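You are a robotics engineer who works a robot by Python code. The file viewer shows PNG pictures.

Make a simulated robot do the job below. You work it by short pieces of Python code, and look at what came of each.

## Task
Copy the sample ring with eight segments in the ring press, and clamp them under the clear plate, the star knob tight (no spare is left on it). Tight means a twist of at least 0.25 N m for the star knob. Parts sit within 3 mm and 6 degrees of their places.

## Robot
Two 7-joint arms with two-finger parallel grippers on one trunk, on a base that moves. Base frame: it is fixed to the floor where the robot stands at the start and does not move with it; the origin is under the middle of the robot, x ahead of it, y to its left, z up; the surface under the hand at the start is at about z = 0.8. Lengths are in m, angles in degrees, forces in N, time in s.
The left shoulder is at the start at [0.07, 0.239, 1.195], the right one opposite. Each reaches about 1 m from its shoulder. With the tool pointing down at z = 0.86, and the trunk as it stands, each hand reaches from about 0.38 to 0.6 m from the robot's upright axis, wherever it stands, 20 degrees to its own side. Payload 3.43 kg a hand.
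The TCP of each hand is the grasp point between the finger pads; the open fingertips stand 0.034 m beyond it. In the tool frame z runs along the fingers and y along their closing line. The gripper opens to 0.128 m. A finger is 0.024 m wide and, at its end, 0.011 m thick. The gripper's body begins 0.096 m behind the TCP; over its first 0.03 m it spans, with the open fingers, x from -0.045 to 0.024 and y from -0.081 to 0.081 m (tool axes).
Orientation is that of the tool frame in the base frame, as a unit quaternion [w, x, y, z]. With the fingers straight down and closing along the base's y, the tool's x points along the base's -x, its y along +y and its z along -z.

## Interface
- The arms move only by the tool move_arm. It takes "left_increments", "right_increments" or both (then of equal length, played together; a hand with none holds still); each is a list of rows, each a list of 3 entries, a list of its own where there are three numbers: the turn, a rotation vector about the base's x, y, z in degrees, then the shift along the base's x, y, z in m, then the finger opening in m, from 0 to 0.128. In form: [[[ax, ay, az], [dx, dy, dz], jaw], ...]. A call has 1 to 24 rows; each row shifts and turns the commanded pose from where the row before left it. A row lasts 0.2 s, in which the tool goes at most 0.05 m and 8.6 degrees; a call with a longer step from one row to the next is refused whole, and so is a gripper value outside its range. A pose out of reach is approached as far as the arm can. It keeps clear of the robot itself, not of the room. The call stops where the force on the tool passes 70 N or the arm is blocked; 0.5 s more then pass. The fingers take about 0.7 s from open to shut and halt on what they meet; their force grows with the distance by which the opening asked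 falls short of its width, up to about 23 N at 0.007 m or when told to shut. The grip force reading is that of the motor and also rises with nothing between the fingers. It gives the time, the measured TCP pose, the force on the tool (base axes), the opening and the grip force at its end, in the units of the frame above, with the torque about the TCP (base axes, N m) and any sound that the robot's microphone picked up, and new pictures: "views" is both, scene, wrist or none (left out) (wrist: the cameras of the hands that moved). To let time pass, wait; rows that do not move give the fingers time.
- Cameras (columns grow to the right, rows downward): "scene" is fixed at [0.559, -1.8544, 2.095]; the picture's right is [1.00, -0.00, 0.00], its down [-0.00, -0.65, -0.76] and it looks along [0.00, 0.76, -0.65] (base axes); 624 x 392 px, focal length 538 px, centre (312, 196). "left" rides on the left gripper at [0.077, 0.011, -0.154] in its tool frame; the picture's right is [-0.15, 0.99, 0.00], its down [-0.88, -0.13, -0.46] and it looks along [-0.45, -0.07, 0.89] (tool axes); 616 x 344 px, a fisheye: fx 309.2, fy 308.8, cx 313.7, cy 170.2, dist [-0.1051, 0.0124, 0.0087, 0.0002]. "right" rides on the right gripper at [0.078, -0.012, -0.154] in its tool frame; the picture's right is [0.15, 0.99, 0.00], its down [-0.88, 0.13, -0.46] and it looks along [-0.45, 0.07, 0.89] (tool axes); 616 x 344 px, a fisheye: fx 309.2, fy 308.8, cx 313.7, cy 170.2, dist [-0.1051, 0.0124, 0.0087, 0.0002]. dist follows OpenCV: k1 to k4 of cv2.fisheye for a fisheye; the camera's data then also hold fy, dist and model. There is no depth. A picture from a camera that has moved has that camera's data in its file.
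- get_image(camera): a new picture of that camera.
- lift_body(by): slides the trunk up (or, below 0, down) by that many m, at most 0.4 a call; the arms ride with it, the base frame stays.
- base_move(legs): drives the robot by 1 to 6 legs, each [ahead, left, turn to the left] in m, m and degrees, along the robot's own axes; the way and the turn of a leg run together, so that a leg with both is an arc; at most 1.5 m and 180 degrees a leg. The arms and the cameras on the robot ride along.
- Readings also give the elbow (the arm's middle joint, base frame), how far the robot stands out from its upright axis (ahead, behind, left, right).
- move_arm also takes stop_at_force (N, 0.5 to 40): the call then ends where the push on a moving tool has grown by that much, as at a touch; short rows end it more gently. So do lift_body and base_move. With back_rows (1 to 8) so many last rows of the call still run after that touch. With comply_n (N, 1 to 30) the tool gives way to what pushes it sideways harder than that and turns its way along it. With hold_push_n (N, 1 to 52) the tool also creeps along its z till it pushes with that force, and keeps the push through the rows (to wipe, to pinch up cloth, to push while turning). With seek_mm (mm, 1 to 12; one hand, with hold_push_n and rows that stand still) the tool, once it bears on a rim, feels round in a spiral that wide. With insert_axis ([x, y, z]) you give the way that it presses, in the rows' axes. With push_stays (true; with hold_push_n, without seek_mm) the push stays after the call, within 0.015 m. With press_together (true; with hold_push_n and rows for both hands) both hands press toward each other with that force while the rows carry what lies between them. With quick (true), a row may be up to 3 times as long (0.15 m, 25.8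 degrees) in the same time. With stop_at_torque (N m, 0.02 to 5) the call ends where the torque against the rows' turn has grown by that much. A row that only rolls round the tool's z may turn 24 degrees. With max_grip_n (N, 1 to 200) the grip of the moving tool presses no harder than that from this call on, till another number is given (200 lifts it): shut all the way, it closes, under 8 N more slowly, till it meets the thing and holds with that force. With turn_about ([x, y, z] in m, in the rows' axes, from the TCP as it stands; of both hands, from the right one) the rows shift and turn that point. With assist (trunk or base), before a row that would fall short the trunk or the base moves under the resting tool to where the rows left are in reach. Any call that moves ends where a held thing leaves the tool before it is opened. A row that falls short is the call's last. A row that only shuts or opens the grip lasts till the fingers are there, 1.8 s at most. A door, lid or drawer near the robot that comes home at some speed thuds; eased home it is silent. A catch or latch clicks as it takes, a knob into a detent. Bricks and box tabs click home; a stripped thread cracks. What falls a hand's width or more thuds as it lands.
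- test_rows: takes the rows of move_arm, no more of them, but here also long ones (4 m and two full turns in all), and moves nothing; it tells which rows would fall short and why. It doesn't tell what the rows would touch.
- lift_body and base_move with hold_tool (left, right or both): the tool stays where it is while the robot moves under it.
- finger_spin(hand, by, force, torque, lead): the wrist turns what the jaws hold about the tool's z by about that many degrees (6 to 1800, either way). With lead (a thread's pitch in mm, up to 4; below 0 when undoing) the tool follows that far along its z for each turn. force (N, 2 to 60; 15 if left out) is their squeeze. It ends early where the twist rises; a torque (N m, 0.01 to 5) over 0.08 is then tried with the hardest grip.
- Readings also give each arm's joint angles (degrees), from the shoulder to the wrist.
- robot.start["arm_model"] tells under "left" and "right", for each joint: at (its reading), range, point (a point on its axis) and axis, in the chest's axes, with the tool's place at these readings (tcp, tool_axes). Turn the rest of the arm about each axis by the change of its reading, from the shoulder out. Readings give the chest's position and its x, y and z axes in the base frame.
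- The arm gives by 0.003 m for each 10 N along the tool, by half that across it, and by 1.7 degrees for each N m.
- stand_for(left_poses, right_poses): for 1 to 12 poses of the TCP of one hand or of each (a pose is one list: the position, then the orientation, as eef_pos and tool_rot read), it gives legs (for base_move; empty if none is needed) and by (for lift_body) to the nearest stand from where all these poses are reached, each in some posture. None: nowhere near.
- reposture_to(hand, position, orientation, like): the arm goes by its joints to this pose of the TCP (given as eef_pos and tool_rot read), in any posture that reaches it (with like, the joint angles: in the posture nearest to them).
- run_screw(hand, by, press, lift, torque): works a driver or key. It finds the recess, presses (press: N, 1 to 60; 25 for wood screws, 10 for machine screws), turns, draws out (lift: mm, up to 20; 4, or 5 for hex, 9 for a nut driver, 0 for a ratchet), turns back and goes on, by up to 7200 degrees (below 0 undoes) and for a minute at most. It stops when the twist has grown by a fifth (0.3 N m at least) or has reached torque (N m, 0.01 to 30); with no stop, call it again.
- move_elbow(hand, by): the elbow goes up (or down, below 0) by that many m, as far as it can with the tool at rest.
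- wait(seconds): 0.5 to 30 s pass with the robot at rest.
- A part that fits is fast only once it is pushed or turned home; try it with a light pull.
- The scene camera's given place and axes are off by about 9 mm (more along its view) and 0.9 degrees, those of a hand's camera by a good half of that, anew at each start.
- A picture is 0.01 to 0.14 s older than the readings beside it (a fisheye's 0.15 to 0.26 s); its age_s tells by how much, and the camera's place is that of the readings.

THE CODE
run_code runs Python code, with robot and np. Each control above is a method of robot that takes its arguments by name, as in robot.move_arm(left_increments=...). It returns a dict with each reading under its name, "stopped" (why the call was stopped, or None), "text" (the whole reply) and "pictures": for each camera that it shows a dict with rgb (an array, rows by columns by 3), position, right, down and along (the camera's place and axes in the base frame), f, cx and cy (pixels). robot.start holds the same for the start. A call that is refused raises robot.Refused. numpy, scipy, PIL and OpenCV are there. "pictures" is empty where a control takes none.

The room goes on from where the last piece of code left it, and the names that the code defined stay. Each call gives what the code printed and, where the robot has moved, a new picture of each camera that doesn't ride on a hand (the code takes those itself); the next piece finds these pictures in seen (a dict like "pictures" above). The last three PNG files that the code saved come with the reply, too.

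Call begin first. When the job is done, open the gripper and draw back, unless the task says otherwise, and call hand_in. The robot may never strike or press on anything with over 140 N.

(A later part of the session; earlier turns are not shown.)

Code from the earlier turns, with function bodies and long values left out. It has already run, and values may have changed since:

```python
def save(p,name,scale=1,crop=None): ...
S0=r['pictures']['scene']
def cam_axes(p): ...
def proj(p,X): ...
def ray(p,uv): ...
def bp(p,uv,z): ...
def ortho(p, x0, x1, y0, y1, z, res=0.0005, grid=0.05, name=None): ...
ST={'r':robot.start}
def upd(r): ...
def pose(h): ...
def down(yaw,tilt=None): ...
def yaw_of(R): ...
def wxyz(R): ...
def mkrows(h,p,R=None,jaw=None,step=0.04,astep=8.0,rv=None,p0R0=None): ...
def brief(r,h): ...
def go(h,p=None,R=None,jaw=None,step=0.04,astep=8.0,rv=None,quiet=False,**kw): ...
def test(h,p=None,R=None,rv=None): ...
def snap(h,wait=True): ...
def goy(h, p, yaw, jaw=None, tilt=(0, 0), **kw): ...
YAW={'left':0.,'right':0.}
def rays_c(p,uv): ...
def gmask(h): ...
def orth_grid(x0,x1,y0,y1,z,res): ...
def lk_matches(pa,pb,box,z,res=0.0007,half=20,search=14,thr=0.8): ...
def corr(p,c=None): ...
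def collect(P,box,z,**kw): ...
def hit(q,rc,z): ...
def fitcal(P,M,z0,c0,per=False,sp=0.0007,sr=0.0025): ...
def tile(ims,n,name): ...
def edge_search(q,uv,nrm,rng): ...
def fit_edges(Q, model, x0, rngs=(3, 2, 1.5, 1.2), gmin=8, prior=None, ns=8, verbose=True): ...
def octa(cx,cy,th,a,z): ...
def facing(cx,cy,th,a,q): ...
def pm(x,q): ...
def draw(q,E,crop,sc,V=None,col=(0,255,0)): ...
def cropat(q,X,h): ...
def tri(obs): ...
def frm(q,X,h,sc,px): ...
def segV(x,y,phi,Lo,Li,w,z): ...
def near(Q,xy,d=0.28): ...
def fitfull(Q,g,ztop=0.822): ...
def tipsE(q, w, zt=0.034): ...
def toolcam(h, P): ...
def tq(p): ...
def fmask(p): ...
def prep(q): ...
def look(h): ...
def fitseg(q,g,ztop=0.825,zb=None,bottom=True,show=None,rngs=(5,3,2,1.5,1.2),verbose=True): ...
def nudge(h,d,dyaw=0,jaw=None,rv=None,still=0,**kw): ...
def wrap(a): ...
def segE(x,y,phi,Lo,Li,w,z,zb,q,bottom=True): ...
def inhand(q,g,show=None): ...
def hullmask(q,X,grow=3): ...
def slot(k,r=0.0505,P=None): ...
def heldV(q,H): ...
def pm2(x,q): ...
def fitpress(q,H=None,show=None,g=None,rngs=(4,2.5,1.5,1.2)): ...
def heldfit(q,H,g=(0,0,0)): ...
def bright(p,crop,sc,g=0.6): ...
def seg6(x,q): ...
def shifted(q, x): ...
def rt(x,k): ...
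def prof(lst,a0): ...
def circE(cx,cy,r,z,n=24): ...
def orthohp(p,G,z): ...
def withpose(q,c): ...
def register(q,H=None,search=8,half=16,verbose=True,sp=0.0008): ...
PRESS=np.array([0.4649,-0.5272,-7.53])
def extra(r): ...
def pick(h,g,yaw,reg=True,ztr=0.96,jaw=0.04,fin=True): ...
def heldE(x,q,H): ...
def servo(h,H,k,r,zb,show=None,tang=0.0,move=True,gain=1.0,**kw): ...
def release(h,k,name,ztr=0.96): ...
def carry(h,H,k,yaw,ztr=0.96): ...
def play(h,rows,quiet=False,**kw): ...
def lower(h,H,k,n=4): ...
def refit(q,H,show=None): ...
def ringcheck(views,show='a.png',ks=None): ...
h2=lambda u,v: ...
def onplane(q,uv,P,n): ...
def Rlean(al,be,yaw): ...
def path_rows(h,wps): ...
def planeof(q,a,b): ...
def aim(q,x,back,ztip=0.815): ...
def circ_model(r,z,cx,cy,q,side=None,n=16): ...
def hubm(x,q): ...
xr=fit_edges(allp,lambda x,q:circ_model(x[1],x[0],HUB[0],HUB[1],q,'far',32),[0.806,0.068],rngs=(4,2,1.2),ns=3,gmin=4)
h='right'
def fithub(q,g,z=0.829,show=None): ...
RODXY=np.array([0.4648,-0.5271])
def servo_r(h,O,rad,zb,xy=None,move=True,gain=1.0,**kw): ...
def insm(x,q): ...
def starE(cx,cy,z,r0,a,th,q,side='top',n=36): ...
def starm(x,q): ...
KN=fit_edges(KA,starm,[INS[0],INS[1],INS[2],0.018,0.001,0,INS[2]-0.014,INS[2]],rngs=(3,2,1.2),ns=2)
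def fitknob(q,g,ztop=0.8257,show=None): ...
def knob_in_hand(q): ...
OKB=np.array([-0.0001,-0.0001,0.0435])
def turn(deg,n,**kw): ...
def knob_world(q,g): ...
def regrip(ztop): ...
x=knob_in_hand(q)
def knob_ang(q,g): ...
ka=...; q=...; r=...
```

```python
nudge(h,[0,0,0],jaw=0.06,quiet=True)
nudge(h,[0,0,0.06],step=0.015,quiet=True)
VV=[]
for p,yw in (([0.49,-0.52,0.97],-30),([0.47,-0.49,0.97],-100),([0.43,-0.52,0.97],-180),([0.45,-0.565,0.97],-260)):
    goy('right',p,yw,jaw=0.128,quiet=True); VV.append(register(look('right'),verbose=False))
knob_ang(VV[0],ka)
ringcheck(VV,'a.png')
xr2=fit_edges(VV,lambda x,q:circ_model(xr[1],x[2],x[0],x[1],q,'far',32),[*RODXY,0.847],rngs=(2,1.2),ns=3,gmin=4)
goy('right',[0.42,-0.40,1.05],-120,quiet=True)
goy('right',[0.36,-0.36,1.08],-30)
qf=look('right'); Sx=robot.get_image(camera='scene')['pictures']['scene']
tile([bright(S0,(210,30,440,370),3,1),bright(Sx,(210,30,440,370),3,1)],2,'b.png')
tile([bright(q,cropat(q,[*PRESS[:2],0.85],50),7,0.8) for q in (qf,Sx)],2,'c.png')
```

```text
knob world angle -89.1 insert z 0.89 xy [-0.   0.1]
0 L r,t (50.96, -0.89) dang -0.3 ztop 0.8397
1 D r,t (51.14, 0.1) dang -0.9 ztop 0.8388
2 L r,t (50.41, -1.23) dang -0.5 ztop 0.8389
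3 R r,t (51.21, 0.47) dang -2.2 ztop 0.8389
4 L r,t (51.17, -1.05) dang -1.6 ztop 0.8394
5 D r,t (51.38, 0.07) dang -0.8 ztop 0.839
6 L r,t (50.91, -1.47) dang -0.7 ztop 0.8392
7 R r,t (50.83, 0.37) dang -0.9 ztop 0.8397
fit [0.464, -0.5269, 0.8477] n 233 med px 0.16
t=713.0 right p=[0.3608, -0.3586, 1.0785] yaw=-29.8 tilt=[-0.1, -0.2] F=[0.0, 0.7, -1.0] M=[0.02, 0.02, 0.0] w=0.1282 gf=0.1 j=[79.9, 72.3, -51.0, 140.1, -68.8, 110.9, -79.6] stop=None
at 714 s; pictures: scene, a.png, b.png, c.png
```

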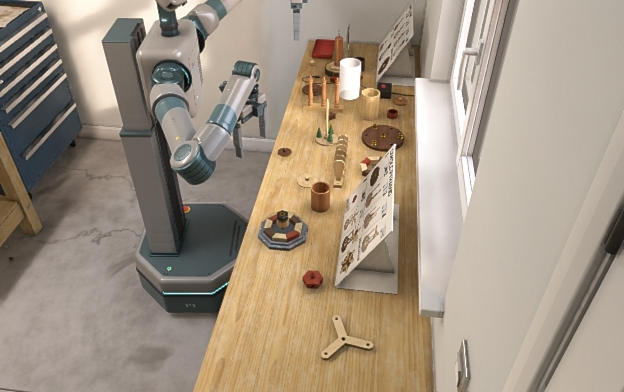

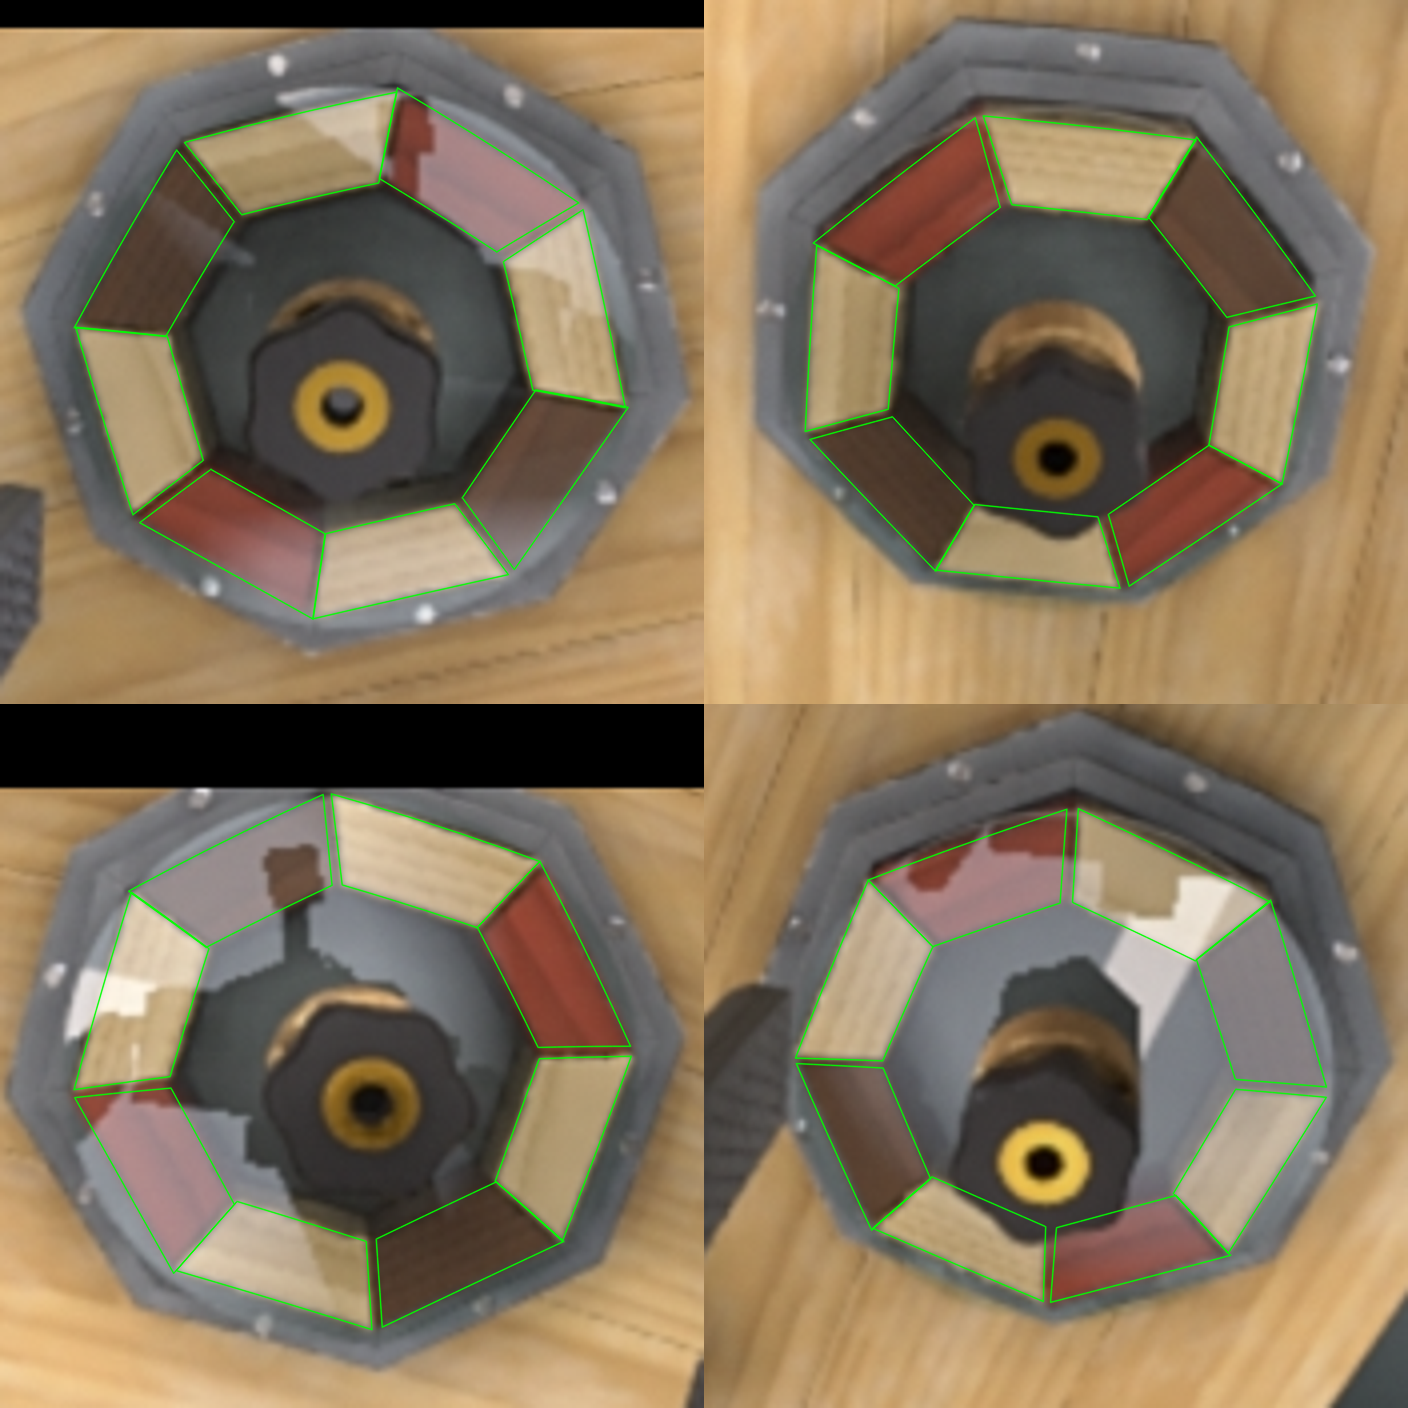

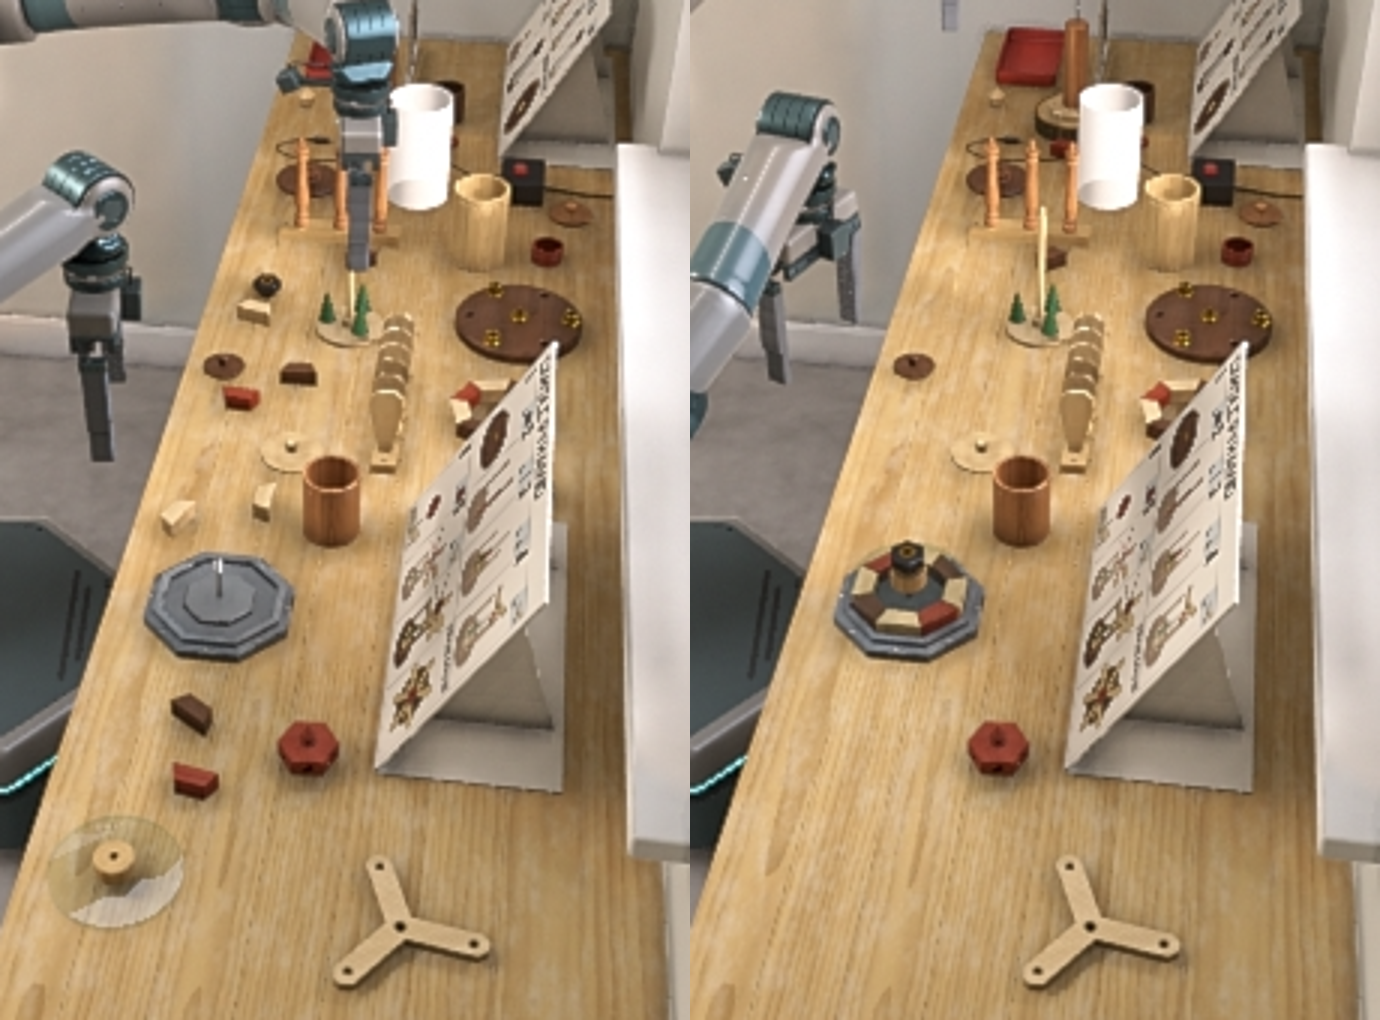

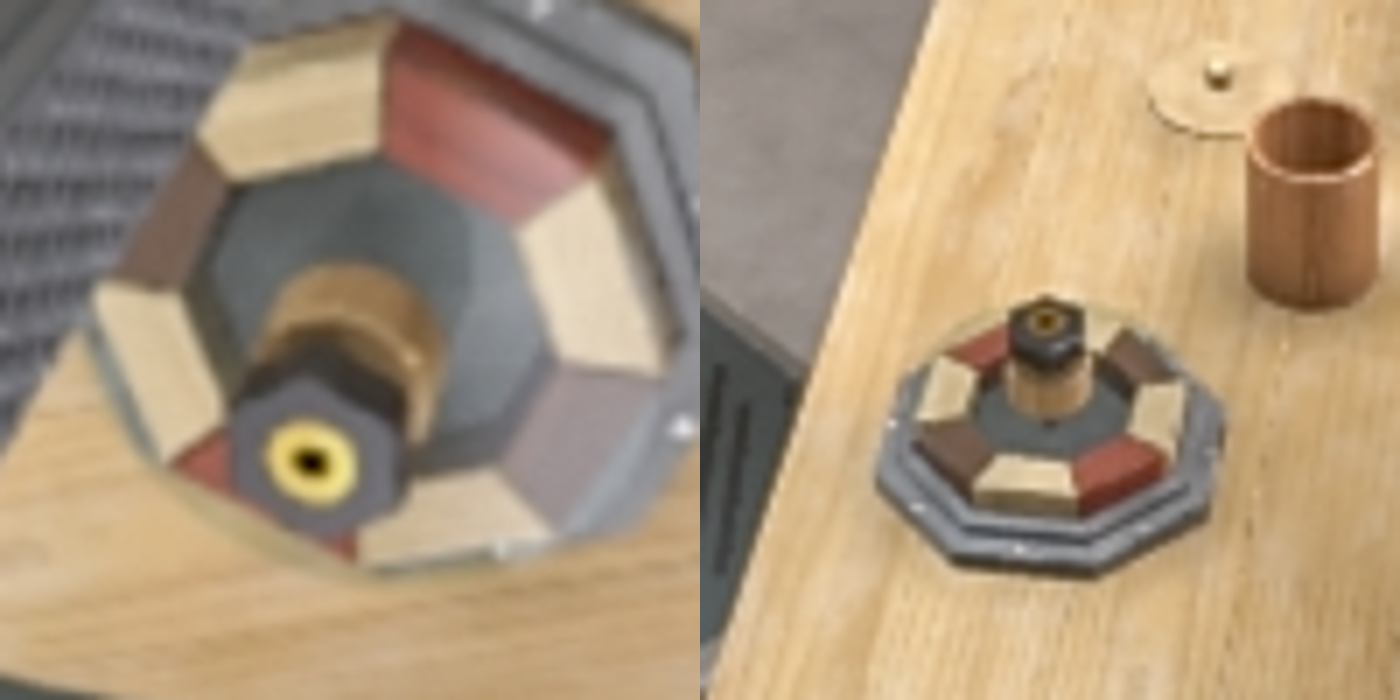

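Request:
hand_in()

```text
Handed in.
```

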